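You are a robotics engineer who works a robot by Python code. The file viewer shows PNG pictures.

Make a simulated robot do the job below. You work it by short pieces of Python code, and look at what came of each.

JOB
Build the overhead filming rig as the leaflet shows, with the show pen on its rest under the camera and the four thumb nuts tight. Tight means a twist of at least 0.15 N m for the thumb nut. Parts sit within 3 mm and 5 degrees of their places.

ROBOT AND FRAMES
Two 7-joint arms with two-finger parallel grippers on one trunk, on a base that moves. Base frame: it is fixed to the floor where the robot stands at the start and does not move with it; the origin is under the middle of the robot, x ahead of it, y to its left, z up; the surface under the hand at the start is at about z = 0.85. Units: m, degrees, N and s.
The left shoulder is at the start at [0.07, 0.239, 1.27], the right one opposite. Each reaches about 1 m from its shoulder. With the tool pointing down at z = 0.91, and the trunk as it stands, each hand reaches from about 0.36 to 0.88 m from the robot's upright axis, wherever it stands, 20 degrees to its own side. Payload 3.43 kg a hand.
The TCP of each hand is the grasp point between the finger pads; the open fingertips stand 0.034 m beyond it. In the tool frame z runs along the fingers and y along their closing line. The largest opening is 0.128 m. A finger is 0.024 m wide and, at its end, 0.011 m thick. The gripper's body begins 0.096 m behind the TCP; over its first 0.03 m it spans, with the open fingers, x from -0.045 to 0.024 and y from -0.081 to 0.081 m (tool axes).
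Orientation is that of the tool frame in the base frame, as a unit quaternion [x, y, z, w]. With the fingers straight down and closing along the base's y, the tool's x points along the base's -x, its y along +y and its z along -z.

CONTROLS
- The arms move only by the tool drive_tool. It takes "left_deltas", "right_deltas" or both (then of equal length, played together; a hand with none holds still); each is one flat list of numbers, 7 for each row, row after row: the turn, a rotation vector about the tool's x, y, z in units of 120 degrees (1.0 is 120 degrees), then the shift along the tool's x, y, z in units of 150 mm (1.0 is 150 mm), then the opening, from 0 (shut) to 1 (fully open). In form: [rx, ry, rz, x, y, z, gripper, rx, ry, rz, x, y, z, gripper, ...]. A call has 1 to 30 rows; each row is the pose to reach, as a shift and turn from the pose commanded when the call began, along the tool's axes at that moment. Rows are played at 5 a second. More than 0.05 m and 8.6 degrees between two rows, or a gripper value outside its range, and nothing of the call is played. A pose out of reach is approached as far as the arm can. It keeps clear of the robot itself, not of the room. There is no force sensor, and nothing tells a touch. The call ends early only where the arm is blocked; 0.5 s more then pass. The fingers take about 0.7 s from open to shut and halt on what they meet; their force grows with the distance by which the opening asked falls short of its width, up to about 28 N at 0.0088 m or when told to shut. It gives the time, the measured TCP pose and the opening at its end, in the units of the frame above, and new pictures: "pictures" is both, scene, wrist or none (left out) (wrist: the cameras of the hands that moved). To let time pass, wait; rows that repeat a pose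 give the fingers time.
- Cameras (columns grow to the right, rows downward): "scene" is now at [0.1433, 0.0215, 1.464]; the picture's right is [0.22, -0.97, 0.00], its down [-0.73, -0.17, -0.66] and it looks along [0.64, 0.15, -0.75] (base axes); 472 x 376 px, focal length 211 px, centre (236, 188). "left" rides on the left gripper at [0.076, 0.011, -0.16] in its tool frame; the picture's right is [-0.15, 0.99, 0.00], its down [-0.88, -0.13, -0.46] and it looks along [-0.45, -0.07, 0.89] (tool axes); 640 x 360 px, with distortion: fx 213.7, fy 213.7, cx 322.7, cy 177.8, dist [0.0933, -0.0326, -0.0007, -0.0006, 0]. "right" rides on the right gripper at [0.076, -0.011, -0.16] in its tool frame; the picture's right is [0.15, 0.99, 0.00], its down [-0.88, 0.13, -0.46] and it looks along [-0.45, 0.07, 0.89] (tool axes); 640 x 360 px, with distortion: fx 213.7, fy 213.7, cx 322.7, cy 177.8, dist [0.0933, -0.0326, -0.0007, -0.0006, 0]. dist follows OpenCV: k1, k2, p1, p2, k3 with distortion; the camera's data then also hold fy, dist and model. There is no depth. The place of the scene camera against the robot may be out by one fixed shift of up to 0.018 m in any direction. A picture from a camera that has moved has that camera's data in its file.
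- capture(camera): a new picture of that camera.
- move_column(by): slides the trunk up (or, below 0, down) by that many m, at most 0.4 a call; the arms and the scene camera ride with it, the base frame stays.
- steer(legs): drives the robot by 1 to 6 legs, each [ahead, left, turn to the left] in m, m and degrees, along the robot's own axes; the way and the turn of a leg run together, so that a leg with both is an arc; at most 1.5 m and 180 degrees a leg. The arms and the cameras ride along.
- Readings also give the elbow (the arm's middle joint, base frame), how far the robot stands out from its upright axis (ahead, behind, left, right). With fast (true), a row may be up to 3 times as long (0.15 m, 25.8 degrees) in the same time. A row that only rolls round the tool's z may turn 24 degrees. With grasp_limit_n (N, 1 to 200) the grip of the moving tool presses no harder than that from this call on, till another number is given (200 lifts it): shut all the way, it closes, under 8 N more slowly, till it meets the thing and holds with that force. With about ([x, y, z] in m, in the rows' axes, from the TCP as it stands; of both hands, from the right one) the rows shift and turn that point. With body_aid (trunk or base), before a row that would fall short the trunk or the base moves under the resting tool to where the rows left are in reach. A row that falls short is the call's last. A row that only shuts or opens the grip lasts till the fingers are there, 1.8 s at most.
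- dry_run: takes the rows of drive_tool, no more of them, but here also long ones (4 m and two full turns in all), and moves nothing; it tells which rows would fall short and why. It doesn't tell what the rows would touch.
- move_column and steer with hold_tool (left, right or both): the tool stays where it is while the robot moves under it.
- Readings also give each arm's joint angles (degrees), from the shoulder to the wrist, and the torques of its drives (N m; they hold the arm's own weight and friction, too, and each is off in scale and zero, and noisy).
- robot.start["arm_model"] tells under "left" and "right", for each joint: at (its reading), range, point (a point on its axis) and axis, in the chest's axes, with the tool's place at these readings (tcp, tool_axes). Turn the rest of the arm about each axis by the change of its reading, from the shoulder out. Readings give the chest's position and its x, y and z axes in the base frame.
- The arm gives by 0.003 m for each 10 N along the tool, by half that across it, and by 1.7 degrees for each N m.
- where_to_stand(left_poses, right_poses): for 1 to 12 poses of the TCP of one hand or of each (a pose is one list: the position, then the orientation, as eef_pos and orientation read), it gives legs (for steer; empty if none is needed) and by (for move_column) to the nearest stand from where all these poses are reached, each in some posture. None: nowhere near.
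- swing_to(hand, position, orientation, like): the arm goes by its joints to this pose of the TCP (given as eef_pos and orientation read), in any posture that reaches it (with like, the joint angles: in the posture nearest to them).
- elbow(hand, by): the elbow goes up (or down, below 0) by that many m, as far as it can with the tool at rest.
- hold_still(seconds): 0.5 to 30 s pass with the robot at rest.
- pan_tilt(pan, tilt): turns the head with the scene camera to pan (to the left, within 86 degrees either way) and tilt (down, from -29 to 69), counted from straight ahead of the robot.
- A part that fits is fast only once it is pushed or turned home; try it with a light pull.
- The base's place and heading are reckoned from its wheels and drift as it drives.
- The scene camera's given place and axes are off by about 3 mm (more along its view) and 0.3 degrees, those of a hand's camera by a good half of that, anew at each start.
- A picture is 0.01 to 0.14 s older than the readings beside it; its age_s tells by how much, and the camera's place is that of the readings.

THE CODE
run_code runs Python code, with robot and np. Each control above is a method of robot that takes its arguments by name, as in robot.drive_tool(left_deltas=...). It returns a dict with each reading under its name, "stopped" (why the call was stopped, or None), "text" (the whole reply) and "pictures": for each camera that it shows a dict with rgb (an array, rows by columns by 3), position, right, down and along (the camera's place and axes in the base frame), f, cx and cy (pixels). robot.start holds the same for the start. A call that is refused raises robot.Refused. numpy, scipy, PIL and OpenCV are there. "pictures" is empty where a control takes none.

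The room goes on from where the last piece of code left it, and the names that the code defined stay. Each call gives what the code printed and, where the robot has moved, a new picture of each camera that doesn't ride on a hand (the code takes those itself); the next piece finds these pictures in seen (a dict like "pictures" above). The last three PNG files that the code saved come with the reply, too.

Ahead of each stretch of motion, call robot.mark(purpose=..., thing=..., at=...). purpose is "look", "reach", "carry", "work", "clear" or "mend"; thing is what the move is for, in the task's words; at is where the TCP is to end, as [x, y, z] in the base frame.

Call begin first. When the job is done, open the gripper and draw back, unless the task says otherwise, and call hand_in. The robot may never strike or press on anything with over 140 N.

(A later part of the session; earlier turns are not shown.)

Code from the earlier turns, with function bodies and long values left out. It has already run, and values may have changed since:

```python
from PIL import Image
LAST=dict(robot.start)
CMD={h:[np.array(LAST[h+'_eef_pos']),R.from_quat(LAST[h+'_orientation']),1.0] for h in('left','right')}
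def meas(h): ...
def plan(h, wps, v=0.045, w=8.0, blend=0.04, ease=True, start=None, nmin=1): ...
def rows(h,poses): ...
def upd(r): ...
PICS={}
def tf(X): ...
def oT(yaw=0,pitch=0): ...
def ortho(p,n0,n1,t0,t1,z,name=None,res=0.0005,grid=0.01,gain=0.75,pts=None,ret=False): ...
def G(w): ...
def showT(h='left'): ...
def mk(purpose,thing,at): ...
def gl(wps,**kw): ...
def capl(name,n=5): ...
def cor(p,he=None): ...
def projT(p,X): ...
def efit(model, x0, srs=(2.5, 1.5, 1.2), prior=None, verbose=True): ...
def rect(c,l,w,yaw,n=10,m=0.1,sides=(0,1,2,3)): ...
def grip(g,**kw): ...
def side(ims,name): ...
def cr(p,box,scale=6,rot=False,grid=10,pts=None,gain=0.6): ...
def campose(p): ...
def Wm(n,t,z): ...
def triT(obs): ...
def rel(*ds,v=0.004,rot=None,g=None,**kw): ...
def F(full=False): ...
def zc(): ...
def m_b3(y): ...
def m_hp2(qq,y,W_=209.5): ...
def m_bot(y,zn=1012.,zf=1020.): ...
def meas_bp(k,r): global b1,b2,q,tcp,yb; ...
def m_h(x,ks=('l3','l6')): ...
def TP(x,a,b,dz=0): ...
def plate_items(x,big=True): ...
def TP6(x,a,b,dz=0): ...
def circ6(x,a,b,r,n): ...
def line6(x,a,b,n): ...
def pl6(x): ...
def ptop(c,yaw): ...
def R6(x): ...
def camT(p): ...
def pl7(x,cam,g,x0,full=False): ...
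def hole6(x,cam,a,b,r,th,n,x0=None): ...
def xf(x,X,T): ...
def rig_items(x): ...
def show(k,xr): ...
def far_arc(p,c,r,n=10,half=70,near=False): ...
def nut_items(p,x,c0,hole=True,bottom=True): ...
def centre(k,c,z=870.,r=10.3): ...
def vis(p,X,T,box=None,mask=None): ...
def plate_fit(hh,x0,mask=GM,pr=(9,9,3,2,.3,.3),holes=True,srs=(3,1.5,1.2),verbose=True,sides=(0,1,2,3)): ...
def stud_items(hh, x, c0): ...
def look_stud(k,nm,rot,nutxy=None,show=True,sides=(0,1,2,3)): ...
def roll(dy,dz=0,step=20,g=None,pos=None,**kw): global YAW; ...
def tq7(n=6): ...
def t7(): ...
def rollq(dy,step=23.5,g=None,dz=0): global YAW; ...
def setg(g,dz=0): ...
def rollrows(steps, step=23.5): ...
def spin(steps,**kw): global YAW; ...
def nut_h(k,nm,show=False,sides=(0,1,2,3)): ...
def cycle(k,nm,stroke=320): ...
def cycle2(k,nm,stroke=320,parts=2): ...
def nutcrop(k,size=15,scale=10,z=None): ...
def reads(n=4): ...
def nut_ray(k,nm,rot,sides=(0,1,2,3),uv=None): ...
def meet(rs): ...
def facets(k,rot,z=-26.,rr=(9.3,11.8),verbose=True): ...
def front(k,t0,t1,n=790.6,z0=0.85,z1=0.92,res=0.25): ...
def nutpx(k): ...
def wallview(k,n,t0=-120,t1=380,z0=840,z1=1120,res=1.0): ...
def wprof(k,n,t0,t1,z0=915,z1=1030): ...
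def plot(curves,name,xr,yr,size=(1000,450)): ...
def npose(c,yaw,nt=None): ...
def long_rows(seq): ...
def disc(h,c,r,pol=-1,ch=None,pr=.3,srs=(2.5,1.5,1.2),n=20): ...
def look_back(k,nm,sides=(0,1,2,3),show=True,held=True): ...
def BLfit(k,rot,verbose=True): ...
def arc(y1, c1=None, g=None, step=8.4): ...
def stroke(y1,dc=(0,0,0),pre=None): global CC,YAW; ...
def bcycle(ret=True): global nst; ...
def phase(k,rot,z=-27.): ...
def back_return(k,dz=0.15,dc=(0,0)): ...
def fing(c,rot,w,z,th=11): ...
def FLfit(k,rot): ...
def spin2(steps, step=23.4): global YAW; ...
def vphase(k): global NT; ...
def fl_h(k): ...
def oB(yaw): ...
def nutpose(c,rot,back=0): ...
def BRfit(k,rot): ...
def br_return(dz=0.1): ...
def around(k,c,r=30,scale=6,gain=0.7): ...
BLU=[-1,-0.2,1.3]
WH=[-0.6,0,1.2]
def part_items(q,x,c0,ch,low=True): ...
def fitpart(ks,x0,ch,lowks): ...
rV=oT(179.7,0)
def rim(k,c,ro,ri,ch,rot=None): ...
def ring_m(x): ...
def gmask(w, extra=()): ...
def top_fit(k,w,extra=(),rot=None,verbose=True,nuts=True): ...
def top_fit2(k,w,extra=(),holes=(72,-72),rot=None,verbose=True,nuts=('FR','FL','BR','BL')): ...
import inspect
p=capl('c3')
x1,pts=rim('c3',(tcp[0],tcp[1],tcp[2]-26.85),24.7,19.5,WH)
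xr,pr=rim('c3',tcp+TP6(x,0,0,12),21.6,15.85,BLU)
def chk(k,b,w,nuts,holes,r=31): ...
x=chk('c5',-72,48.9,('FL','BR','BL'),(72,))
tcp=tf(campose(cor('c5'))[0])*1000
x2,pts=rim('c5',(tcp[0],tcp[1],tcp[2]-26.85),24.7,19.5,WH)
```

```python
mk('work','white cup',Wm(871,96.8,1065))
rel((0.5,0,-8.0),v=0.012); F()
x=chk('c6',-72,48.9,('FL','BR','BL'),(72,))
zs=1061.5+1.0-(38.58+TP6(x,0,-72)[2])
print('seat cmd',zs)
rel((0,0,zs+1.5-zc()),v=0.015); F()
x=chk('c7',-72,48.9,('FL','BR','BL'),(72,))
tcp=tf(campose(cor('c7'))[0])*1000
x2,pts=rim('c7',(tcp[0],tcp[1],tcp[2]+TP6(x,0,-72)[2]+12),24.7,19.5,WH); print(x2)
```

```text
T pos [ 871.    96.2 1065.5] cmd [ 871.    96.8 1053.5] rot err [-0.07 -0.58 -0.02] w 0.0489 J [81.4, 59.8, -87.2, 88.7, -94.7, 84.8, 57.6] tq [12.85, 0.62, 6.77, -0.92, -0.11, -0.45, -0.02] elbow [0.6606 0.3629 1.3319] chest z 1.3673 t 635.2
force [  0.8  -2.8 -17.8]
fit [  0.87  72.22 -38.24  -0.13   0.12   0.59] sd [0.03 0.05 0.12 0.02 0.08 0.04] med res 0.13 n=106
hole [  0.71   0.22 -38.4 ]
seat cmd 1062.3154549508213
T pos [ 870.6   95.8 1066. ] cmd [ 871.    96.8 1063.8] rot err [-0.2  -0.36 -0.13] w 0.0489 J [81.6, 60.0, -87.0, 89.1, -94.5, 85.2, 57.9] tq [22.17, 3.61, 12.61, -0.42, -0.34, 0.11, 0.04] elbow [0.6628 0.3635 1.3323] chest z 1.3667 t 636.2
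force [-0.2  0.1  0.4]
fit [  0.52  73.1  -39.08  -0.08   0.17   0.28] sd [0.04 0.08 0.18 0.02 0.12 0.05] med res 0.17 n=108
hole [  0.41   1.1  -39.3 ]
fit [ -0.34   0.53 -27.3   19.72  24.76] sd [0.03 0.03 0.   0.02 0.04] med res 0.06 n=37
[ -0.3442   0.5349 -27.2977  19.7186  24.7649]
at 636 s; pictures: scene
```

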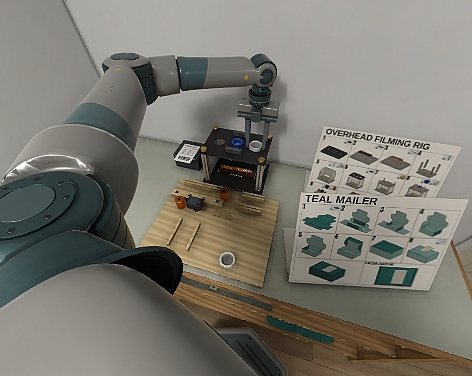

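```python
mk('work','white cup',Wm(871,96.9,1073))
rel((0,0,15.5),v=0.03)
rel((0.2,0.1,-17.0),v=0.02); F()
assert F()[2]>-7
grip(G(0.055))
rel((0,0,11.5),v=0.03)
grip(G(0.033))
TQ0=np.array(LAST['left_joint torques'])
p=capl('c8')
side([cr(p,(250,100,390,220),6)],'a')
x=chk('c8',-72,33,('FL','BR','BL'),(72,))
```

```text
T pos [ 869.    95.9 1081.8] cmd [ 871.    96.8 1079.3] rot err [-0.2  -0.36 -0.13] w 0.0489 J [84.5, 60.3, -88.6, 89.6, -93.0, 86.1, 58.0] tq [22.95, 1.71, 12.3, -0.93, -0.22, 0.29, 0.01] elbow [0.6623 0.367  1.3388] chest z 1.3636 t 636.9
T pos [ 872.2   94.9 1064.3] cmd [ 871.2   96.9 1062.3] rot err [-0.2  -0.36 -0.13] w 0.0489 J [83.0, 60.0, -88.9, 89.0, -93.8, 84.6, 57.8] tq [22.29, 2.96, 12.61, -0.9, -0.28, 0.22, -0.03] elbow [0.6621 0.3678 1.3369] chest z 1.3636 t 637.7
force [-0.3  0.1  0.4]
force [-0.3  0.1  0.4]
T pos [ 872.6   94.5 1064.2] cmd [ 871.2   96.9 1062.3] rot err [-0.21 -0.24 -0.13] w 0.0546 J [83.0, 59.9, -88.9, 88.8, -93.7, 84.6, 57.7] tq [22.33, 3.52, 12.32, -0.84, -0.29, 0.18, -0.08] elbow [0.6641 0.3656 1.3334] chest z 1.3636 t 638.3
T pos [ 872.5   94.7 1075.3] cmd [ 871.2   96.9 1073.8] rot err [-0.2  -0.36 -0.13] w 0.0546 J [83.7, 60.1, -88.5, 89.1, -93.4, 85.7, 57.8] tq [22.98, 2.71, 12.48, -1.07, -0.22, 0.28, -0.04] elbow [0.6602 0.3682 1.3402] chest z 1.3636 t 639.0
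T pos [ 872.8   95.1 1076.2] cmd [ 871.2   96.9 1073.8] rot err [-0.21 -0.24 -0.13] w 0.0326 J [83.8, 60.0, -88.4, 89.0, -93.3, 85.8, 57.8] tq [22.25, 1.76, 12.36, -0.76, -0.29, 0.2, 0.05] elbow [0.6605 0.3624 1.3407] chest z 1.3636 t 640.2
fit [ -0.43  72.67 -49.55  -0.11   0.25   0.26] sd [0.04 0.08 0.23 0.02 0.15 0.05] med res 0.16 n=114
hole [ -0.57   0.67 -49.86]
at 640 s; pictures: scene, a.png
```

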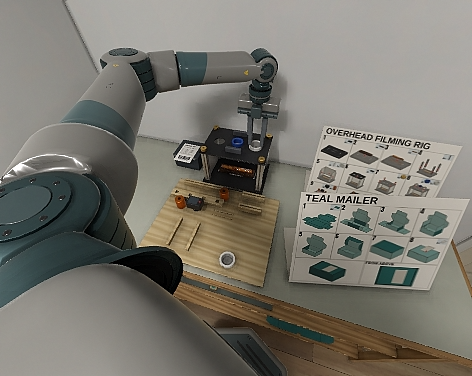

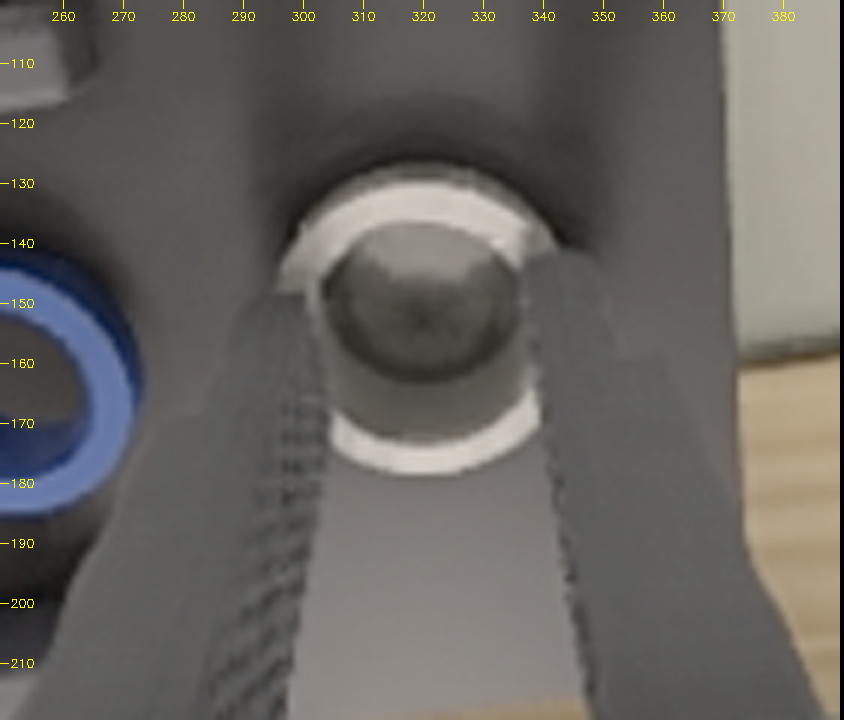

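```python
mk('work','white cup',Wm(871,96.9,1073))
rel((0,0,-17.0),v=0.016); F()
x=chk('c9',-72,33,('FL','BR','BL'),(72,))
p=capl('c9'); side([cr(p,(250,100,390,220),6)],'a')
```

```text
T pos [ 870.5   94.9 1073.6] cmd [ 871.2   96.9 1056.8] rot err [-0.09 -0.35 -0.13] w 0.0328 J [83.2, 59.7, -88.3, 88.4, -93.6, 85.4, 57.4] tq [6.43, -0.56, 2.75, -0.68, 0.16, -0.6, -0.01] elbow [0.6598 0.362  1.3377] chest z 1.3644 t 641.3
force [  0.6  -3.4 -29. ]
fit [  0.56  73.1  -47.44  -0.1    0.18   0.55] sd [0.05 0.08 0.25 0.03 0.16 0.05] med res 0.18 n=115
hole [  0.43   1.1  -47.68]
at 641 s; pictures: scene, a.png
```

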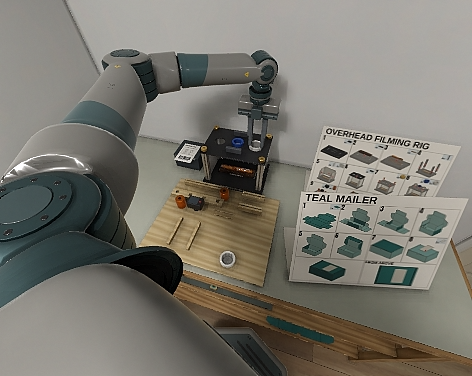

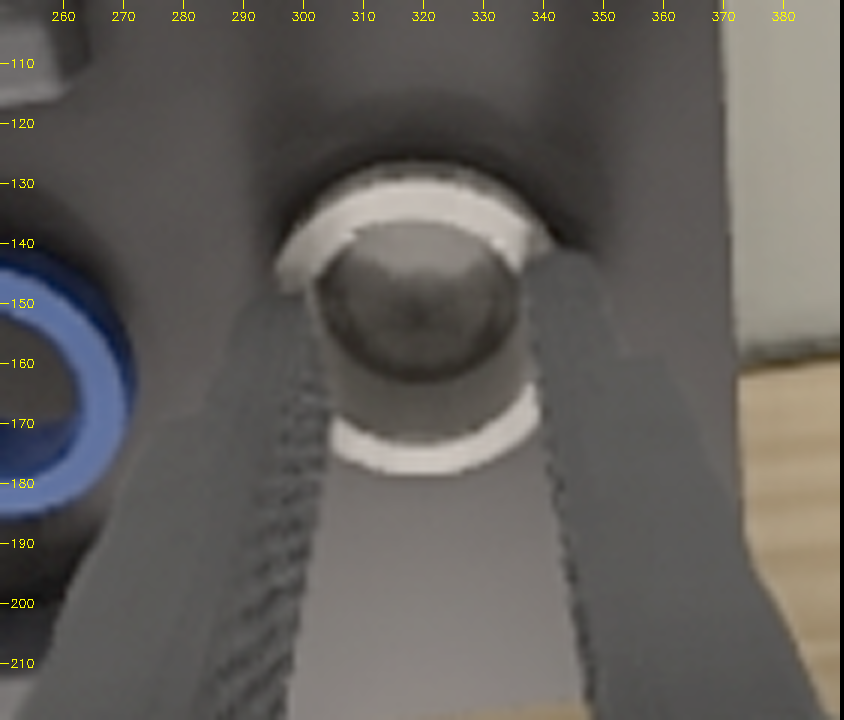

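```python
mk('work','white cup',Wm(871,96.9,1066))
rel((0,0,17.0),v=0.03)
grip(G(0.056))
rel((0,0.3,-11.0),v=0.03)
grip(0.0)
TQ0=np.array(LAST['left_joint torques'])
x=chk('c10',-72,48.9,('FL','BR','BL'),(72,))
tcp=tf(campose(cor('c10'))[0])*1000; zz=TP6(x,0,-72)[2]+12
x2,pts=rim('c10',(tcp[0],tcp[1],tcp[2]+zz),24.7,19.5,WH); print(x2)
rel((0,0,2.2),v=0.008); F()
x=chk('c11',-72,48.9,('FL','BR','BL'),(72,))
tcp=tf(campose(cor('c11'))[0])*1000
x2,pts=rim('c11',(tcp[0],tcp[1],tcp[2]+zz),24.7,19.5,WH); print(x2)
```

```text
T pos [ 870.    95.1 1074.4] cmd [ 871.2   96.9 1073.8] rot err [ 0.01 -0.11 -0.13] w 0.0325 J [83.5, 60.2, -88.1, 89.2, -93.4, 85.9, 57.8] tq [22.15, 2.8, 12.91, -0.63, -0.36, 0.13, 0.05] elbow [0.6637 0.3657 1.3389] chest z 1.3642 t 642.0
T pos [ 869.9   95.1 1074.7] cmd [ 871.2   96.9 1073.8] rot err [ 0.01 -0.11 -0.13] w 0.0553 J [83.4, 60.1, -88.1, 89.2, -93.4, 85.9, 57.8] tq [22.97, 2.32, 12.17, -0.59, -0.25, 0.27, 0.04] elbow [0.6637 0.3657 1.3389] chest z 1.3645 t 642.6
T pos [ 870.8   95.5 1063.3] cmd [ 871.2   97.2 1062.8] rot err [ 0.01 -0.11 -0.13] w 0.0553 J [82.5, 60.0, -88.3, 89.0, -93.9, 84.9, 57.7] tq [22.33, 2.92, 12.17, -0.5, -0.36, 0.14, 0.04] elbow [0.6626 0.3622 1.3332] chest z 1.3645 t 643.3
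T pos [ 870.6   95.6 1063.4] cmd [ 871.2   97.2 1062.8] rot err [ 0.    0.   -0.13] w 0.0487 J [82.4, 59.9, -88.3, 88.8, -93.8, 85.0, 57.6] tq [23.06, 1.9, 12.24, -0.88, -0.35, 0.08, 0.01] elbow [0.6605 0.3653 1.3329] chest z 1.3645 t 644.3
fit [  1.04  71.77 -37.71  -0.11   0.13  -0.02] sd [0.04 0.07 0.16 0.02 0.11 0.05] med res 0.15 n=104
hole [  0.89  -0.23 -37.87]
fit [  1.08   0.46 -25.87  19.58  24.66] sd [0.06 0.06 0.01 0.05 0.07] med res 0.10 n=38
[  1.0763   0.4633 -25.8721  19.5782  24.6635]
T pos [ 869.9   95.1 1066.5] cmd [ 871.2   97.2 1065. ] rot err [ 0.    0.   -0.13] w 0.0487 J [82.6, 60.0, -88.2, 88.9, -93.7, 85.2, 57.6] tq [23.47, 3.34, 12.9, -0.68, -0.38, 0.16, 0.03] elbow [0.6605 0.3666 1.3316] chest z 1.3645 t 645.1
force [-0.2  1.   1.8]
fit [  1.02  72.21 -39.74  -0.07   0.18  -0.03] sd [0.04 0.06 0.16 0.02 0.1  0.04] med res 0.14 n=107
hole [  0.94   0.21 -39.96]
fit [  1.1    0.5  -25.87  19.61  24.67] sd [0.05 0.05 0.01 0.04 0.05] med res 0.08 n=37
[  1.0977   0.4985 -25.8721  19.606   24.6729]
at 645 s; pictures: scene
```

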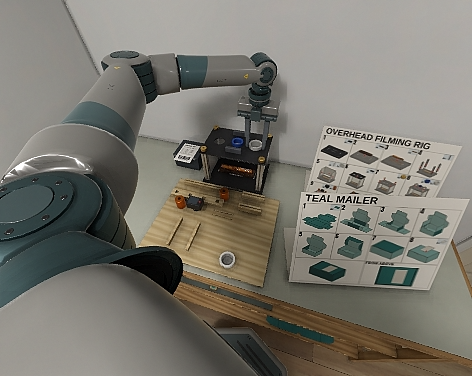

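```python
mk('carry','white cup',Wm(871,97,1063))
rel((0,0,-3.0),v=0.012); F()
print(LAST['trunk travel left (down, up)'])
for tgt in [(481,92,911),(481,92,935),(500,92,950),(540,92,975),(580,92,1010)]:
    seq=plan('left',[(Wm(871,97,1100),rV,0.5),(Wm(740,95,1100),rV,0.5),(Wm(600,92,1000),rV,0.5),(Wm(*tgt),rV,0.5)],0.16,8.0,0.03,True)
    idx=np.unique(np.linspace(0,len(seq)-1,min(len(seq),30)).round().astype(int))
    d=robot.dry_run(left_deltas=rows('left',[seq[i] for i in idx])); print(tgt,len(seq),d['text'][:600])
```

```text
T pos [ 871.1   96.3 1064.5] cmd [ 871.2   97.2 1062. ] rot err [ 0.    0.   -0.13] w 0.0487 J [82.4, 60.0, -88.2, 88.9, -93.8, 84.9, 57.6] tq [21.67, 3.37, 11.83, -0.78, -0.39, 0.06, 0.02] elbow [0.6613 0.3671 1.3314] chest z 1.3645 t 645.6
force [ 0.1  0.8 -1.4]
[-0.845, 0.095]
(481, 92, 911) 12 left hand would fall short: row 11, 12 (row 11: joint 4 at its end (1 is at the shoulder); short by 0.011 m and 0.0 degrees; the last pose is in reach with the trunk moved by 0.05 m; with body_aid the robot looks for a place from which the rows are in reach)
(481, 92, 935) 12 left hand would fall short: row 10, 11, 12 (row 10: joint 4 at its end (1 is at the shoulder); short by 0.011 m and 0.0 degrees; the last pose is in reach with the trunk moved by 0.05 m; with body_aid the robot looks for a place from which the rows are in reach)
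(500, 92, 950) 11 left hand would fall short: row 10, 11 (row 10: joint 4 at its end (1 is at the shoulder); short by 0.023 m and 0.0 degrees; the last pose is in reach with the trunk moved by 0.05 m; with body_aid the robot looks for a place from which the rows are in reach)
(540, 92, 975) 10 every row is in reach
(580, 92, 1010) 9 every row is in reach
at 646 s; pictures: scene
```

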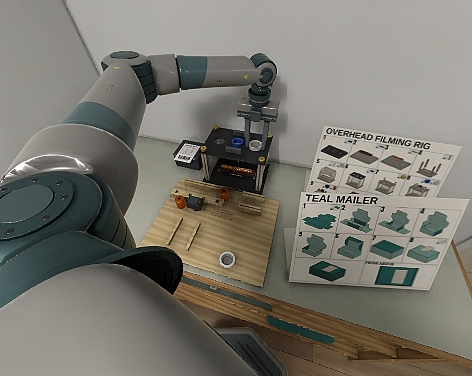

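```python
mk('clear','white cup',Wm(871,97,1134))
grip(G(0.058))
c0=[CMD['left'][0].copy(),CMD['left'][1],CMD['left'][2]]; m0=meas('left')[0].copy()
r=robot.move_column(by=0.07); upd(r); print(r['stopped'])
print(tf(meas('left')[0]-m0)*1000)
CMD['left'][0]=c0[0]+np.array([0,0,0.07]); CMD['right'][0]=CMD['right'][0]+np.array([0,0,0.07])
showT(); showT('right')
p=capl('c12')
side([cr(p,(120,60,460,260),4)],'a')
```

```text
T pos [ 871.3   95.8 1064.2] cmd [ 871.2   97.2 1062. ] rot err [ 0.    0.   -0.13] w 0.0574 J [82.4, 60.0, -88.2, 88.8, -93.8, 85.0, 57.6] tq [23.17, 2.8, 12.44, -0.71, -0.27, 0.22, 0.01] elbow [0.6609 0.364  1.3325] chest z 1.3645 t 646.4
None
[-0.2304  0.8757 68.5   ]
T pos [ 871.    96.7 1132.7] cmd [ 871.2   97.2 1132. ] rot err [ 0.    0.   -0.13] w 0.0574 J [82.8, 60.0, -89.3, 88.8, -93.5, 84.3, 57.6] tq [23.12, 3.25, 12.38, -0.49, -0.24, 0.29, 0.05] elbow [0.6609 0.3672 1.4073] chest z 1.4354 t 647.8
T pos [ 356.2 -488.6 1396.1] cmd [ 357.2 -489.3 1398. ] rot err [ 0.05  0.1  -0.11] w 0.1281 J [147.1, 60.2, -120.6, 141.3, 94.4, -79.7, 84.3] tq [13.61, -11.18, 8.92, -5.97, -0.51, 0.29, 0.14] elbow [-0.0013 -0.6291  1.624 ] chest z 1.4354 t 647.8
at 648 s; pictures: scene, a.png
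```

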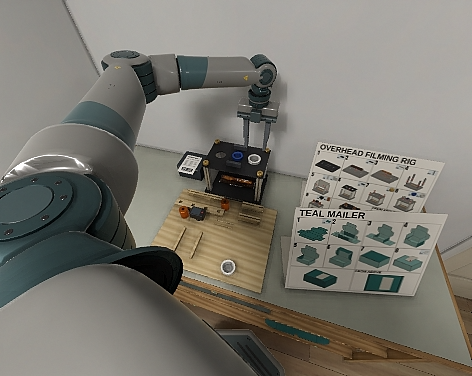

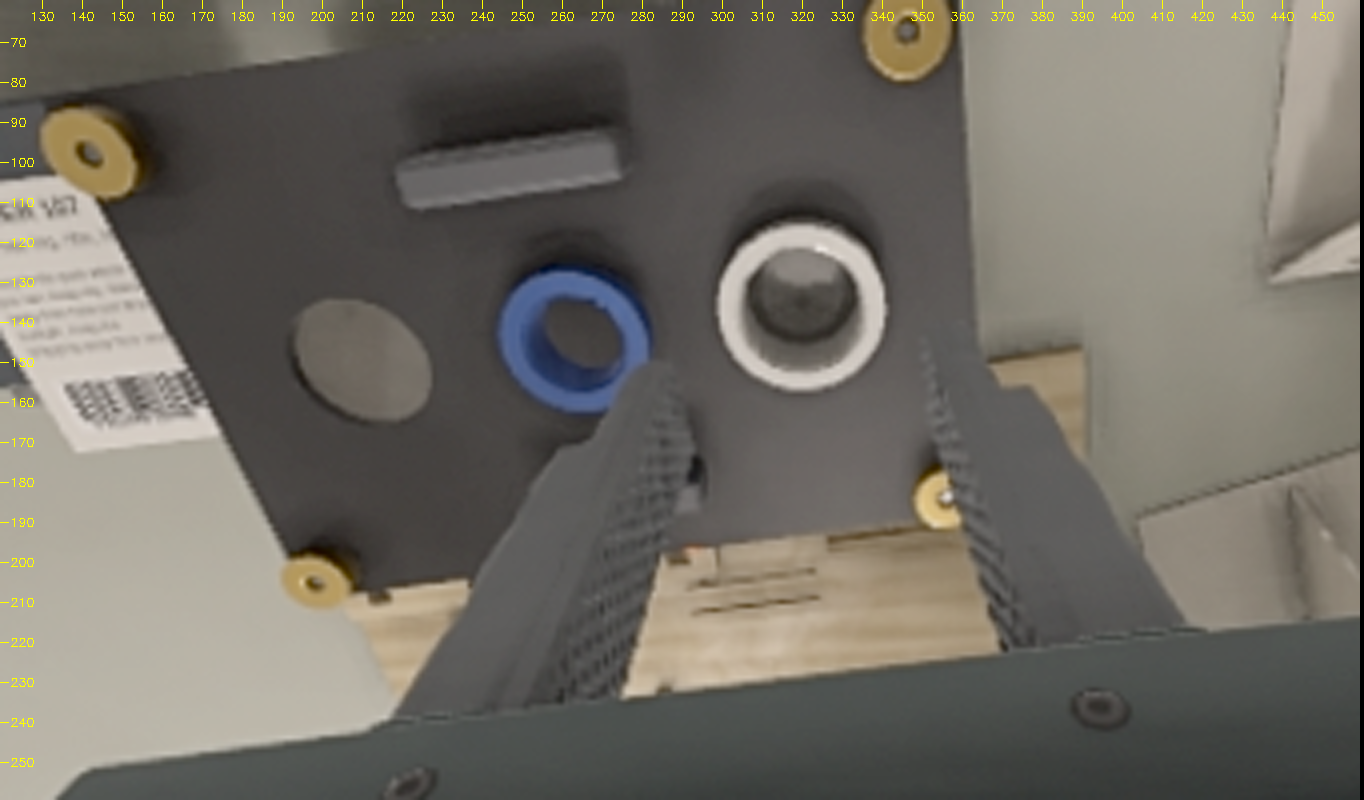

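```python
mk('reach','white cup',Wm(481,92,910.5))
gl([(Wm(750,95,1112),rV,G(0.066)),(Wm(540,92,975),rV,G(0.066)),(Wm(480,92,934),rV,G(0.066))],v=0.045,blend=0.04)
p=capl('c13')
x1,pts=rim('c13',(481.1,92.1,884.5),24.65,19.6,WH); print(x1, tf(campose(p)[0])*1000)
side([cr(p,(240,60,400,220),5,pts=pts)],'a')
```

```text
T pos [479.1  92.3 933.2] cmd [480.  92. 934.] rot err [ 0.02 -0.34 -0.13] w 0.0655 J [50.6, 58.7, -104.8, 139.0, -141.8, 77.2, 118.2] tq [11.98, 9.22, 7.21, 4.85, -0.38, 0.16, -0.03] elbow [0.6147 0.389  1.2664] chest z 1.4355 t 651.3
fit [ -1.65   0.15 -49.47  19.39  24.47] sd [0.04 0.05 0.01 0.04 0.06] med res 0.08 n=41
[ -1.6532   0.1539 -49.4741  19.3906  24.4706] [483.0384  91.6064 933.9741]
at 651 s; pictures: scene, a.png
```

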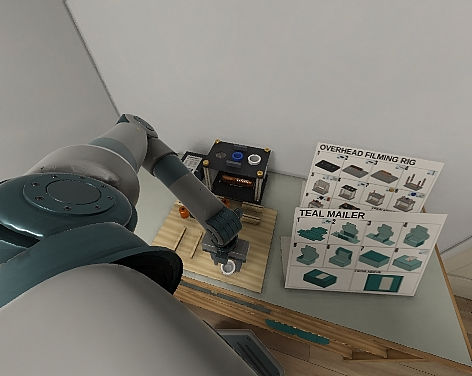

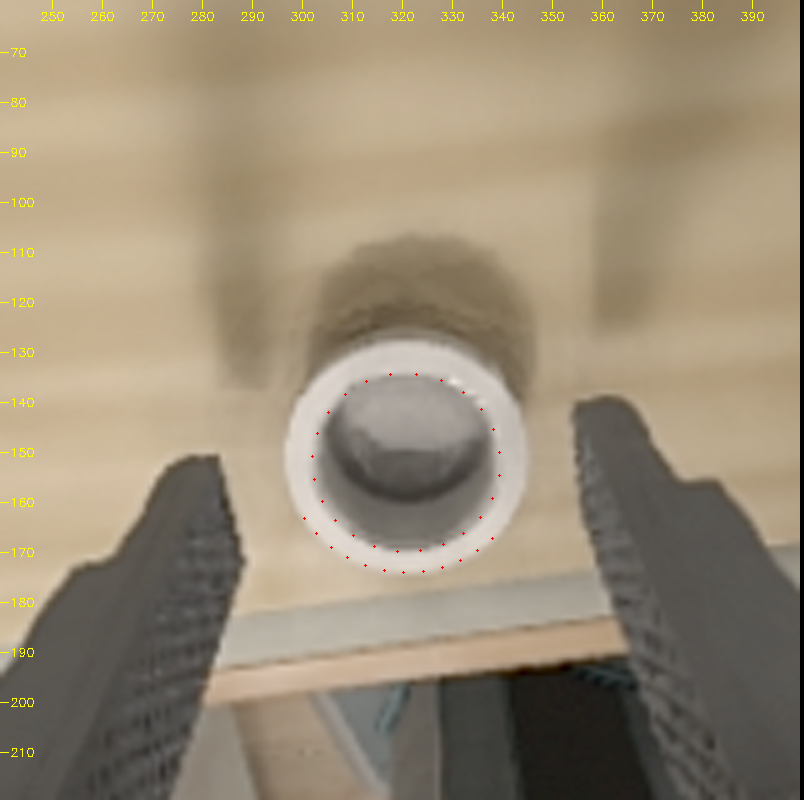

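```python
gl([(Wm(478.5,92,924),rV,G(0.062)),(Wm(478.5,92,909.8),rV,G(0.057))],v=0.008,blend=0.005)
grip(0.0)
assert 0.044<LAST['left_grip_width']<0.052
mk('carry','white cup',Wm(871.5,240.5,1064))
gl([(Wm(486,93,945),rV,0.0),(Wm(600,140,1040),rV,0.0),(Wm(740,215,1113),rV,0.0),(Wm(862,240,1110),rV,0.0),(Wm(871.0,240.5,1082),rV,0.0)],v=0.04,blend=0.03)
p=capl('c14')
tcp=tf(campose(p)[0])*1000
x1,pts=rim('c14',(tcp[0],tcp[1],tcp[2]-26.85),24.7,19.5,WH); print(x1, tcp)
x,h,pt2=top_fit2('c14',48.9,extra=[(320,158,31)],holes=(),nuts=('FR','BR','BL')); print('hole',TP6(x,0,72))
side([cr(p,(220,40,540,260),5,pts=np.r_[pts,pt2])],'a')
```

```text
T pos [480.3  91.6 910.2] cmd [478.5  92.  909.8] rot err [-0.1  -0.24 -0.13] w 0.0576 J [48.1, 57.8, -104.9, 135.8, -144.0, 74.9, 117.6] tq [11.7, 9.86, 6.95, 4.41, -0.39, 0.17, -0.05] elbow [0.6108 0.3845 1.2597] chest z 1.4355 t 652.9
T pos [480.8  91.6 910.3] cmd [478.5  92.  909.8] rot err [-0.11 -0.12 -0.13] w 0.0488 J [48.1, 57.8, -104.8, 135.7, -143.7, 74.9, 117.4] tq [12.74, 9.54, 7.22, 4.16, -0.28, 0.2, -0.03] elbow [0.6108 0.3845 1.2597] chest z 1.4355 t 653.9
T pos [ 871.1  240.1 1083.5] cmd [ 871.   240.5 1082. ] rot err [-0.11 -0.12  0.1 ] w 0.0488 J [76.7, 72.5, -90.3, 87.0, -93.5, 76.6, 43.6] tq [18.15, 5.28, 12.22, -0.64, -0.31, 0.31, 0.07] elbow [0.609  0.4467 1.3985] chest z 1.4364 t 658.4
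fit [ -0.92   0.64 -26.85  19.81  24.8 ] sd [0.03 0.04 0.   0.03 0.04] med res 0.06 n=37
[ -0.923    0.6362 -26.85    19.8085  24.7974] [ 873.7191  239.6994 1082.9304]
fit [  0.26 -71.88 -56.81  -0.22  -0.05  -0.22] sd [0.05 0.11 0.21 0.03 0.16 0.07] med res 0.17 n=91
hole [  0.5327   0.12   -56.8729]
at 658 s; pictures: scene, a.png
```

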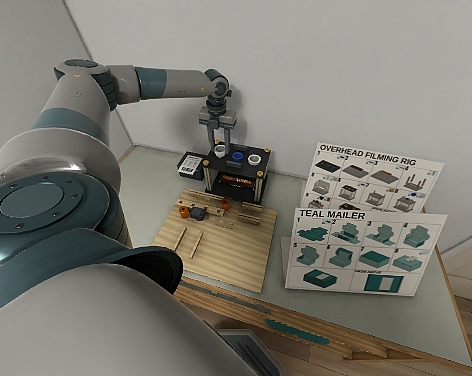

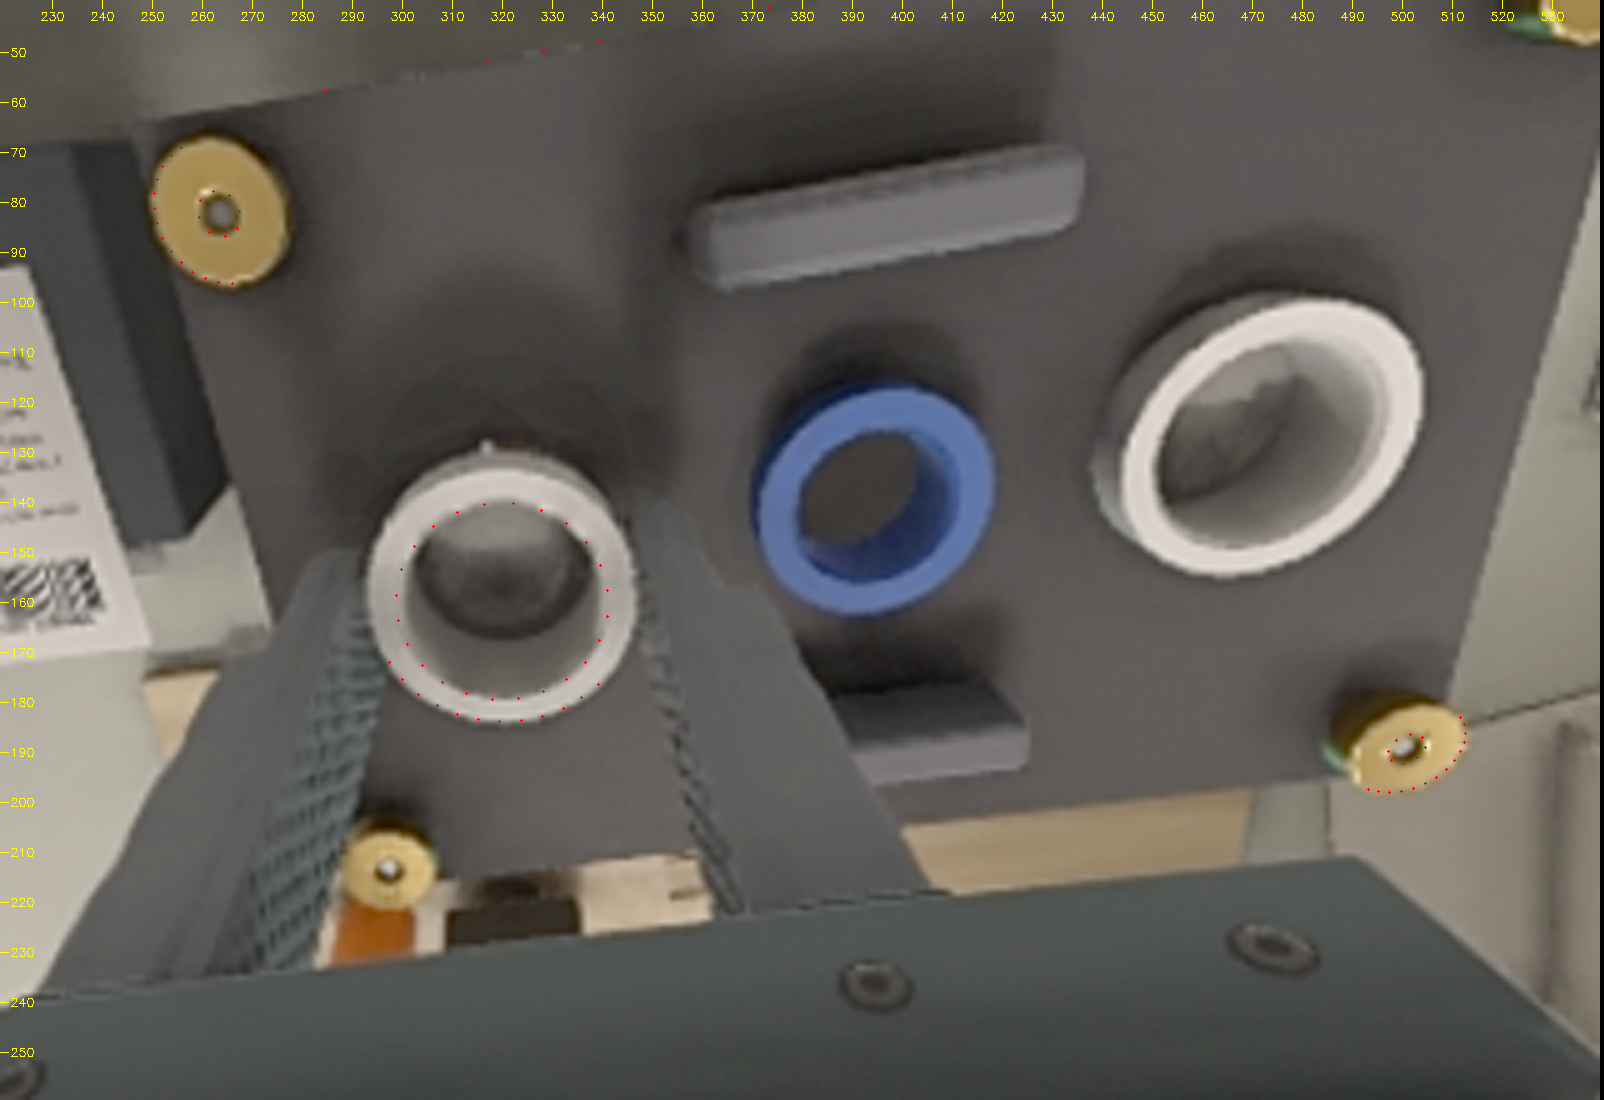

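```python
rel((0.95,-0.5,-2.8),v=0.003)
TQ0=np.array(LAST['left_joint torques'])
x=chk('c15',72,48.9,('FR','FL','BR','BL'),())
e=TP6(x,0,72)[:2]-np.array([-0.4,0.6]); print(e)
if np.linalg.norm(e)<0.7:
    dz=TP6(x,0,72)[2]+37.6
    rel((e[0],e[1],-5),(e[0],e[1],dz-2.5),v=0.005); F()
    x=chk('c16',72,48.9,('FR','FL','BR','BL'),())
    tcp=tf(campose(cor('c16'))[0])*1000
    x2,pts=rim('c16',(tcp[0],tcp[1],tcp[2]+TP6(x,0,72)[2]+12),24.7,19.5,WH); print(x2)
```

```text
T pos [ 871.   238.2 1082.3] cmd [ 872.   240.  1079.2] rot err [-0.1  -0.24 -0.02] w 0.0488 J [76.5, 72.4, -90.3, 86.8, -93.5, 76.3, 43.5] tq [17.27, 5.52, 11.84, -1.16, -0.37, 0.13, 0.01] elbow [0.6078 0.4416 1.3999] chest z 1.4364 t 659.1
fit [ -0.33 -71.53 -54.82  -0.25   0.37  -0.14] sd [0.05 0.1  0.13 0.03 0.1  0.07] med res 0.21 n=110
hole [ -0.02   0.47 -54.35]
[ 0.3839 -0.1302]
T pos [ 872.3  238.5 1063.5] cmd [ 872.3  239.9 1059.9] rot err [-0.21 -0.24 -0.02] w 0.0488 J [74.7, 71.7, -90.6, 85.7, -93.9, 74.2, 43.3] tq [16.17, 5.58, 11.2, -1.06, -0.12, 0.29, -0.05] elbow [0.61   0.4418 1.393 ] chest z 1.4367 t 660.5
force [-1.1 -0.  -1.2]
fit [ -0.76 -71.67 -36.96  -0.24   0.37  -0.24] sd [0.05 0.11 0.16 0.03 0.12 0.07] med res 0.21 n=100
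hole [ -0.47   0.33 -36.49]
fit [  0.04   0.43 -24.49  19.55  24.47] sd [0.04 0.05 0.01 0.03 0.05] med res 0.08 n=37
[  0.0423   0.4296 -24.4922  19.5488  24.4748]
at 660 s; pictures: scene
```

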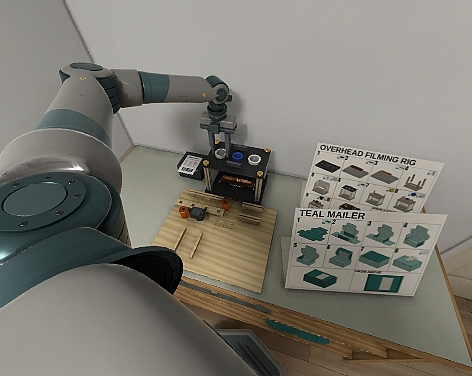

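```python
mk('work','white cup',Wm(872,240,1062))
rel((0,0,-4.0),v=0.004); F()
mk('clear','white cup',Wm(872,240,1100))
rel((0,0,5.0),v=0.005)
grip(G(0.058))
mk('reach','camera',Wm(654,272,917))
r90=oT(90,0)
gl([(Wm(872,240,1102),rV,G(0.060)),(Wm(735,262,1104),oT(135,0),G(0.066)),(Wm(660,272,1010),oT(96,0),G(0.066)),(Wm(654,272,958),r90,G(0.066))],v=0.04,blend=0.03)
p=capl('k1')
side([cr(p,(220,60,420,240),6)],'a')
Image.fromarray(ortho(p,0.60,0.72,0.215,0.365,0.900,res=0.00015,ret=True,gain=0.55)).save('b.png')
```

```text
T pos [ 872.2  238.4 1063.5] cmd [ 872.3  239.9 1055.9] rot err [-0.21 -0.24 -0.13] w 0.0488 J [74.6, 71.6, -90.5, 85.5, -93.9, 74.2, 43.2] tq [11.51, 3.05, 7.96, -0.29, 0.17, -0.32, 0.02] elbow [0.6115 0.4394 1.3933] chest z 1.4365 t 661.4
force [ -0.3  -2.7 -12.4]
T pos [ 872.4  238.  1063.5] cmd [ 872.3  239.9 1060.9] rot err [-0.11 -0.12 -0.13] w 0.0488 J [74.7, 71.6, -90.5, 85.6, -93.9, 74.3, 43.3] tq [16.95, 5.69, 11.31, -0.87, -0.3, -0.25, 0.01] elbow [0.6136 0.4402 1.393 ] chest z 1.4357 t 662.0
T pos [ 872.4  239.2 1063.6] cmd [ 872.3  239.9 1060.9] rot err [-0.11 -0.01 -0.02] w 0.0576 J [74.6, 71.7, -90.5, 85.8, -93.9, 74.3, 43.4] tq [17.23, 7.26, 12.05, -0.99, -0.28, 0.12, 0.0] elbow [0.6117 0.4416 1.3906] chest z 1.4367 t 662.8
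T pos [655.8 272.1 958. ] cmd [654. 272. 958.] rot err [-0.05 -0.41 -0.04] w 0.0651 J [57.3, 85.4, -99.0, 118.5, -115.9, 55.6, -19.5] tq [9.41, 11.69, 9.68, 0.79, -0.22, 0.25, -0.05] elbow [0.5344 0.5183 1.3947] chest z 1.4372 t 667.0
at 667 s; pictures: scene, a.png, b.png
```

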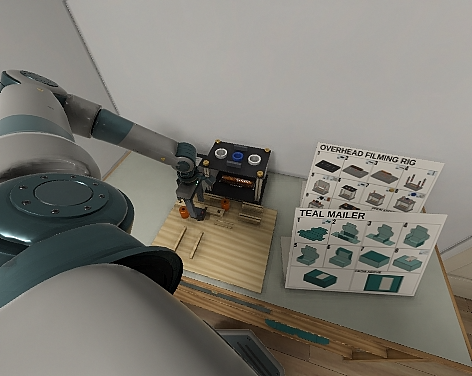

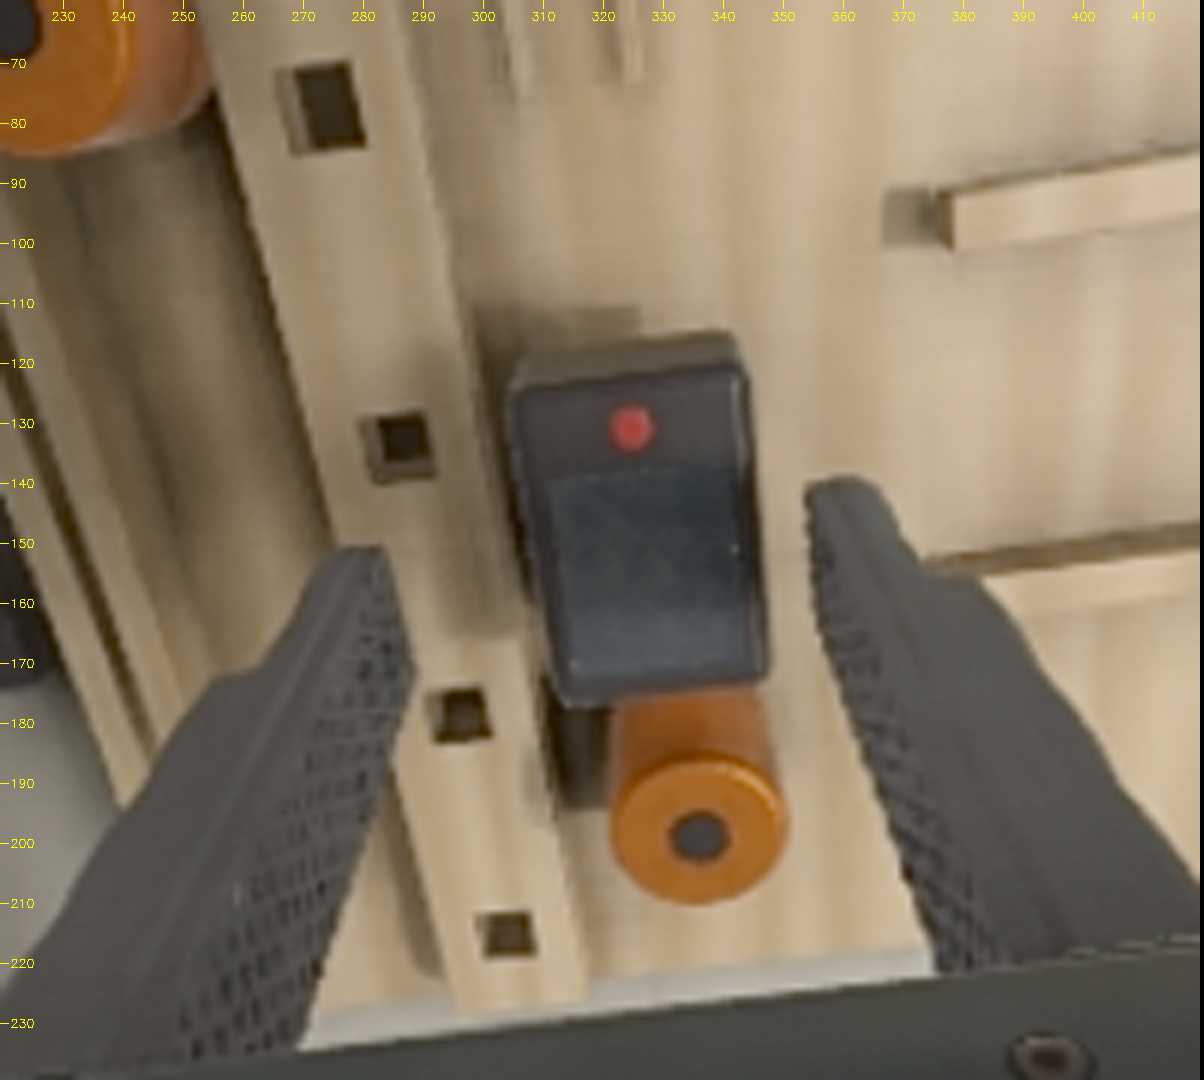

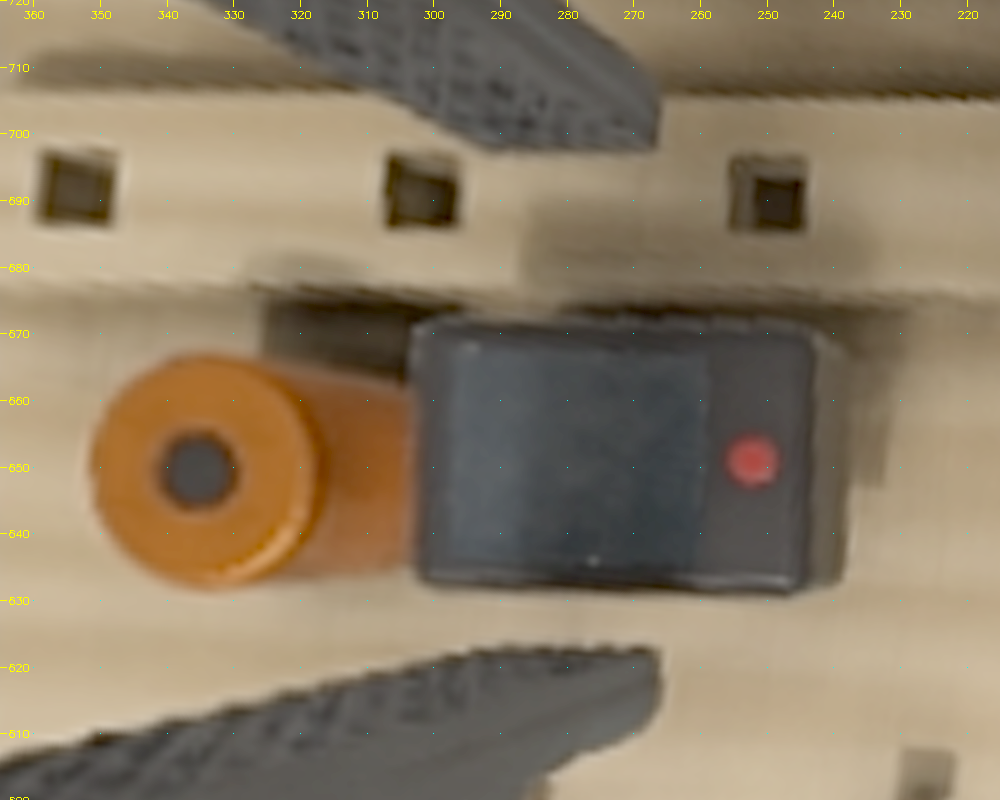

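```python
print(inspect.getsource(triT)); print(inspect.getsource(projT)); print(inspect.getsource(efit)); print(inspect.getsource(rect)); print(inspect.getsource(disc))
obs=[]
for k in PICS:
    if 'pose' not in PICS[k]: continue
    p=cor(k); uv=projT(p,np.array([[651,252,900.]]))[0]
    if not(20<uv[0]<620 and 15<uv[1]<230): continue
    u,v=int(uv[0]),int(uv[1]); a=p['rgb'][max(v-10,0):v+11,u-10:u+11].astype(float)
    m=(a[...,0]>1.7*a[...,1])&(a[...,0]>1.7*a[...,2])&(a[...,0]>60)&(np.abs(a[...,1]-a[...,2])<0.15*a[...,0])
    if 4<m.sum()<80:
        yy,xx=np.nonzero(m); obs.append((k,xx.mean()+u-10,yy.mean()+max(v-10,0),m.sum(),uv.round(1),camT(p).round(0)))
for o in obs: print(o)
```

```text
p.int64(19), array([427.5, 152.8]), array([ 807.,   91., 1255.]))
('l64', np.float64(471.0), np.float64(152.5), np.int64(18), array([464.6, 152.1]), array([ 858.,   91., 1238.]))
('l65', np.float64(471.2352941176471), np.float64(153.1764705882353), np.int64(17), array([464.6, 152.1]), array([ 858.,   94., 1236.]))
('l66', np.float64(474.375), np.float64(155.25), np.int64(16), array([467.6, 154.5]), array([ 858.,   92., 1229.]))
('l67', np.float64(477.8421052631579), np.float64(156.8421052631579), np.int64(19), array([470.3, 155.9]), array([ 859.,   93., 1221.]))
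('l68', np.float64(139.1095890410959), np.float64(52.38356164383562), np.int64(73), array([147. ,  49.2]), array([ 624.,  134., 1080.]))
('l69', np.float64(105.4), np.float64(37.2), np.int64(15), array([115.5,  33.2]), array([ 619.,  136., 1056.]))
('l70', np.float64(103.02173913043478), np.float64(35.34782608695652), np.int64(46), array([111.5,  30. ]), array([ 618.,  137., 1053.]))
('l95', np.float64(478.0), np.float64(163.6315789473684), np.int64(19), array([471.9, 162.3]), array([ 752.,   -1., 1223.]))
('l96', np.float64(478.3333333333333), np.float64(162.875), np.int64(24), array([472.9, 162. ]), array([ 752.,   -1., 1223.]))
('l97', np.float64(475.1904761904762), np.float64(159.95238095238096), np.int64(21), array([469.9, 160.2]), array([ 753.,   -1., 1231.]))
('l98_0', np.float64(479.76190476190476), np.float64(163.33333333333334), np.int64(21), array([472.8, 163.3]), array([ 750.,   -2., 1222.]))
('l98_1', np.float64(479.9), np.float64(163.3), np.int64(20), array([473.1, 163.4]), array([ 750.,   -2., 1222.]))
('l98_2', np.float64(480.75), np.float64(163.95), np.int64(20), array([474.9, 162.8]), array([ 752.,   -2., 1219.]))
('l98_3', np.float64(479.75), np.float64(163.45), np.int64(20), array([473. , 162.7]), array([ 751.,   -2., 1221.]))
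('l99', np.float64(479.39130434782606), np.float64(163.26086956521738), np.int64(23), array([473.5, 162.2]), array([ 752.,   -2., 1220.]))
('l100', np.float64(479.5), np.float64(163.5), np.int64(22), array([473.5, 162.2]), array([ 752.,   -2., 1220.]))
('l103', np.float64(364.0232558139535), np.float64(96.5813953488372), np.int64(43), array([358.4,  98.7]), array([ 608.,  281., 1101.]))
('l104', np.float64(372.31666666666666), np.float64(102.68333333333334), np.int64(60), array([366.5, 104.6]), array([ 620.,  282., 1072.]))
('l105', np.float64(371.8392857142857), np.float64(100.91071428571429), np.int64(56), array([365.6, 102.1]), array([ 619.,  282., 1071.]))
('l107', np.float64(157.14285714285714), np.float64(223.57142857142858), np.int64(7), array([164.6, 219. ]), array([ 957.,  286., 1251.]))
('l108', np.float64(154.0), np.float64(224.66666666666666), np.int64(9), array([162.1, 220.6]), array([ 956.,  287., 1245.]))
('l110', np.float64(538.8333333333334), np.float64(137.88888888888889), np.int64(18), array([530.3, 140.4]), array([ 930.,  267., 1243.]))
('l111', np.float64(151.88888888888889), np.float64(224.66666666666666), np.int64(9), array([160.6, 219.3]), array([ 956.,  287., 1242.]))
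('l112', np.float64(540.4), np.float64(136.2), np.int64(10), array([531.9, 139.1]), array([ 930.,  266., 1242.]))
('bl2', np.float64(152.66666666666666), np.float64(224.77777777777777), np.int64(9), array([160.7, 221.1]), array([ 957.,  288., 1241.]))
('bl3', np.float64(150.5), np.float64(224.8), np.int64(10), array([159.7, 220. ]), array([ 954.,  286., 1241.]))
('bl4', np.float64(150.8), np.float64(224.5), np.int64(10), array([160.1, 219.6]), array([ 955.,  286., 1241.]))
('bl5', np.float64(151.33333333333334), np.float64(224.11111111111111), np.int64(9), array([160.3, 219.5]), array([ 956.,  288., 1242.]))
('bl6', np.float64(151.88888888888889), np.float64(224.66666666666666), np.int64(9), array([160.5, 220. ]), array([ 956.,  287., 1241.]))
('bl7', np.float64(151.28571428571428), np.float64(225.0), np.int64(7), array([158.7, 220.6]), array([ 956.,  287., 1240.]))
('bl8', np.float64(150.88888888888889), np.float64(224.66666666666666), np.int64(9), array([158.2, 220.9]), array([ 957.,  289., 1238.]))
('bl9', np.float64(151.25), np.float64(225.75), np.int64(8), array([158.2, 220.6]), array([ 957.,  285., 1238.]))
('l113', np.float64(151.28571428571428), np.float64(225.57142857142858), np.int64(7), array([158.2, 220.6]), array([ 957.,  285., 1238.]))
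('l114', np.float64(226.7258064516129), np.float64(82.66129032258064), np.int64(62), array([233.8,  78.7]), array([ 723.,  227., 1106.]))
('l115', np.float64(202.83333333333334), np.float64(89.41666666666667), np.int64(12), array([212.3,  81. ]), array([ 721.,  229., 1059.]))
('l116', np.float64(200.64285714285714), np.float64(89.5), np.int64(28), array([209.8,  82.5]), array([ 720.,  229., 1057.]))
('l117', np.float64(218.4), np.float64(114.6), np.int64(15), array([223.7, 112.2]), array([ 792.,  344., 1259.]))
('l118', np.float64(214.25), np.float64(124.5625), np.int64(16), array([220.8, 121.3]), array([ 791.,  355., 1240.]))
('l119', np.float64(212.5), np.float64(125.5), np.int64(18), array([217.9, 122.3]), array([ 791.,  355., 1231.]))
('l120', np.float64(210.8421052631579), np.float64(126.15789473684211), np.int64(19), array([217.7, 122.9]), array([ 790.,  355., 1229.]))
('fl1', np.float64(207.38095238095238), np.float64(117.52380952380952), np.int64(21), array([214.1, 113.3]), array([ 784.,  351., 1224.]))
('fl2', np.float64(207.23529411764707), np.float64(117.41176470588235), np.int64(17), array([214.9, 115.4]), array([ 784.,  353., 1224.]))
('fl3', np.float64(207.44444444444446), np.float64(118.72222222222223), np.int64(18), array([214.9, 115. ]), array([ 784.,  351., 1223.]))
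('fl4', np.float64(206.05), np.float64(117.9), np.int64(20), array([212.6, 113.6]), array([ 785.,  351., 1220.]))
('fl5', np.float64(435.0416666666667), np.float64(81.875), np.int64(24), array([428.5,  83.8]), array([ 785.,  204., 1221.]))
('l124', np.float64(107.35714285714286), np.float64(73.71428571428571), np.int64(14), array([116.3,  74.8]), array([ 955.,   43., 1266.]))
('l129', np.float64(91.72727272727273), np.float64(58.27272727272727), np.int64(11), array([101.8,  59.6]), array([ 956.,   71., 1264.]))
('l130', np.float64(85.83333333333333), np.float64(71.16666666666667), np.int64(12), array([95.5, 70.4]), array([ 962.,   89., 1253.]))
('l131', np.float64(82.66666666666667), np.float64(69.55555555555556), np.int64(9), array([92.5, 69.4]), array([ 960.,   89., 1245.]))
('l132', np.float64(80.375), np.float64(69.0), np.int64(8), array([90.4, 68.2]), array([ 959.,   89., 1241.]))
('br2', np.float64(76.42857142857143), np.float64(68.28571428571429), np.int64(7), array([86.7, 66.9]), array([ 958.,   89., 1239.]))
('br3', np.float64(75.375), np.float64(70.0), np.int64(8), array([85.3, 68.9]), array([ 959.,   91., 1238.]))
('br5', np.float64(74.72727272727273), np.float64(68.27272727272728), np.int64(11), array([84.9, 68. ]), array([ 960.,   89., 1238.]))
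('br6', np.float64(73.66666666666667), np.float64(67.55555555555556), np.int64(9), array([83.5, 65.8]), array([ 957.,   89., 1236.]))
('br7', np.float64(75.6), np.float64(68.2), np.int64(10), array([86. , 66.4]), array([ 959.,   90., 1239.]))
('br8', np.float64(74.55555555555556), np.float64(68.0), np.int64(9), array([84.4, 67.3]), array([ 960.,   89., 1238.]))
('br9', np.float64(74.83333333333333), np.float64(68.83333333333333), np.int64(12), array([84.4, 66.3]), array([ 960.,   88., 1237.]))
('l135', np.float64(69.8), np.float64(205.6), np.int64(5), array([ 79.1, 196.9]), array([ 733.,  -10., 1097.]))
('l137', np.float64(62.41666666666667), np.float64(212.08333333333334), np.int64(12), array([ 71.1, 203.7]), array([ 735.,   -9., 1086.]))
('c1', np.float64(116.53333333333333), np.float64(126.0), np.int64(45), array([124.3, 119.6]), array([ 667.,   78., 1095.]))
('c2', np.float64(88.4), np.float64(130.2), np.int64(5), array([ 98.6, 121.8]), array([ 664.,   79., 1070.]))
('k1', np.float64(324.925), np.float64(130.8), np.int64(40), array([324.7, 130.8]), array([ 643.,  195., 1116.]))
at 667 s; pictures: none, as the robot has not moved
```

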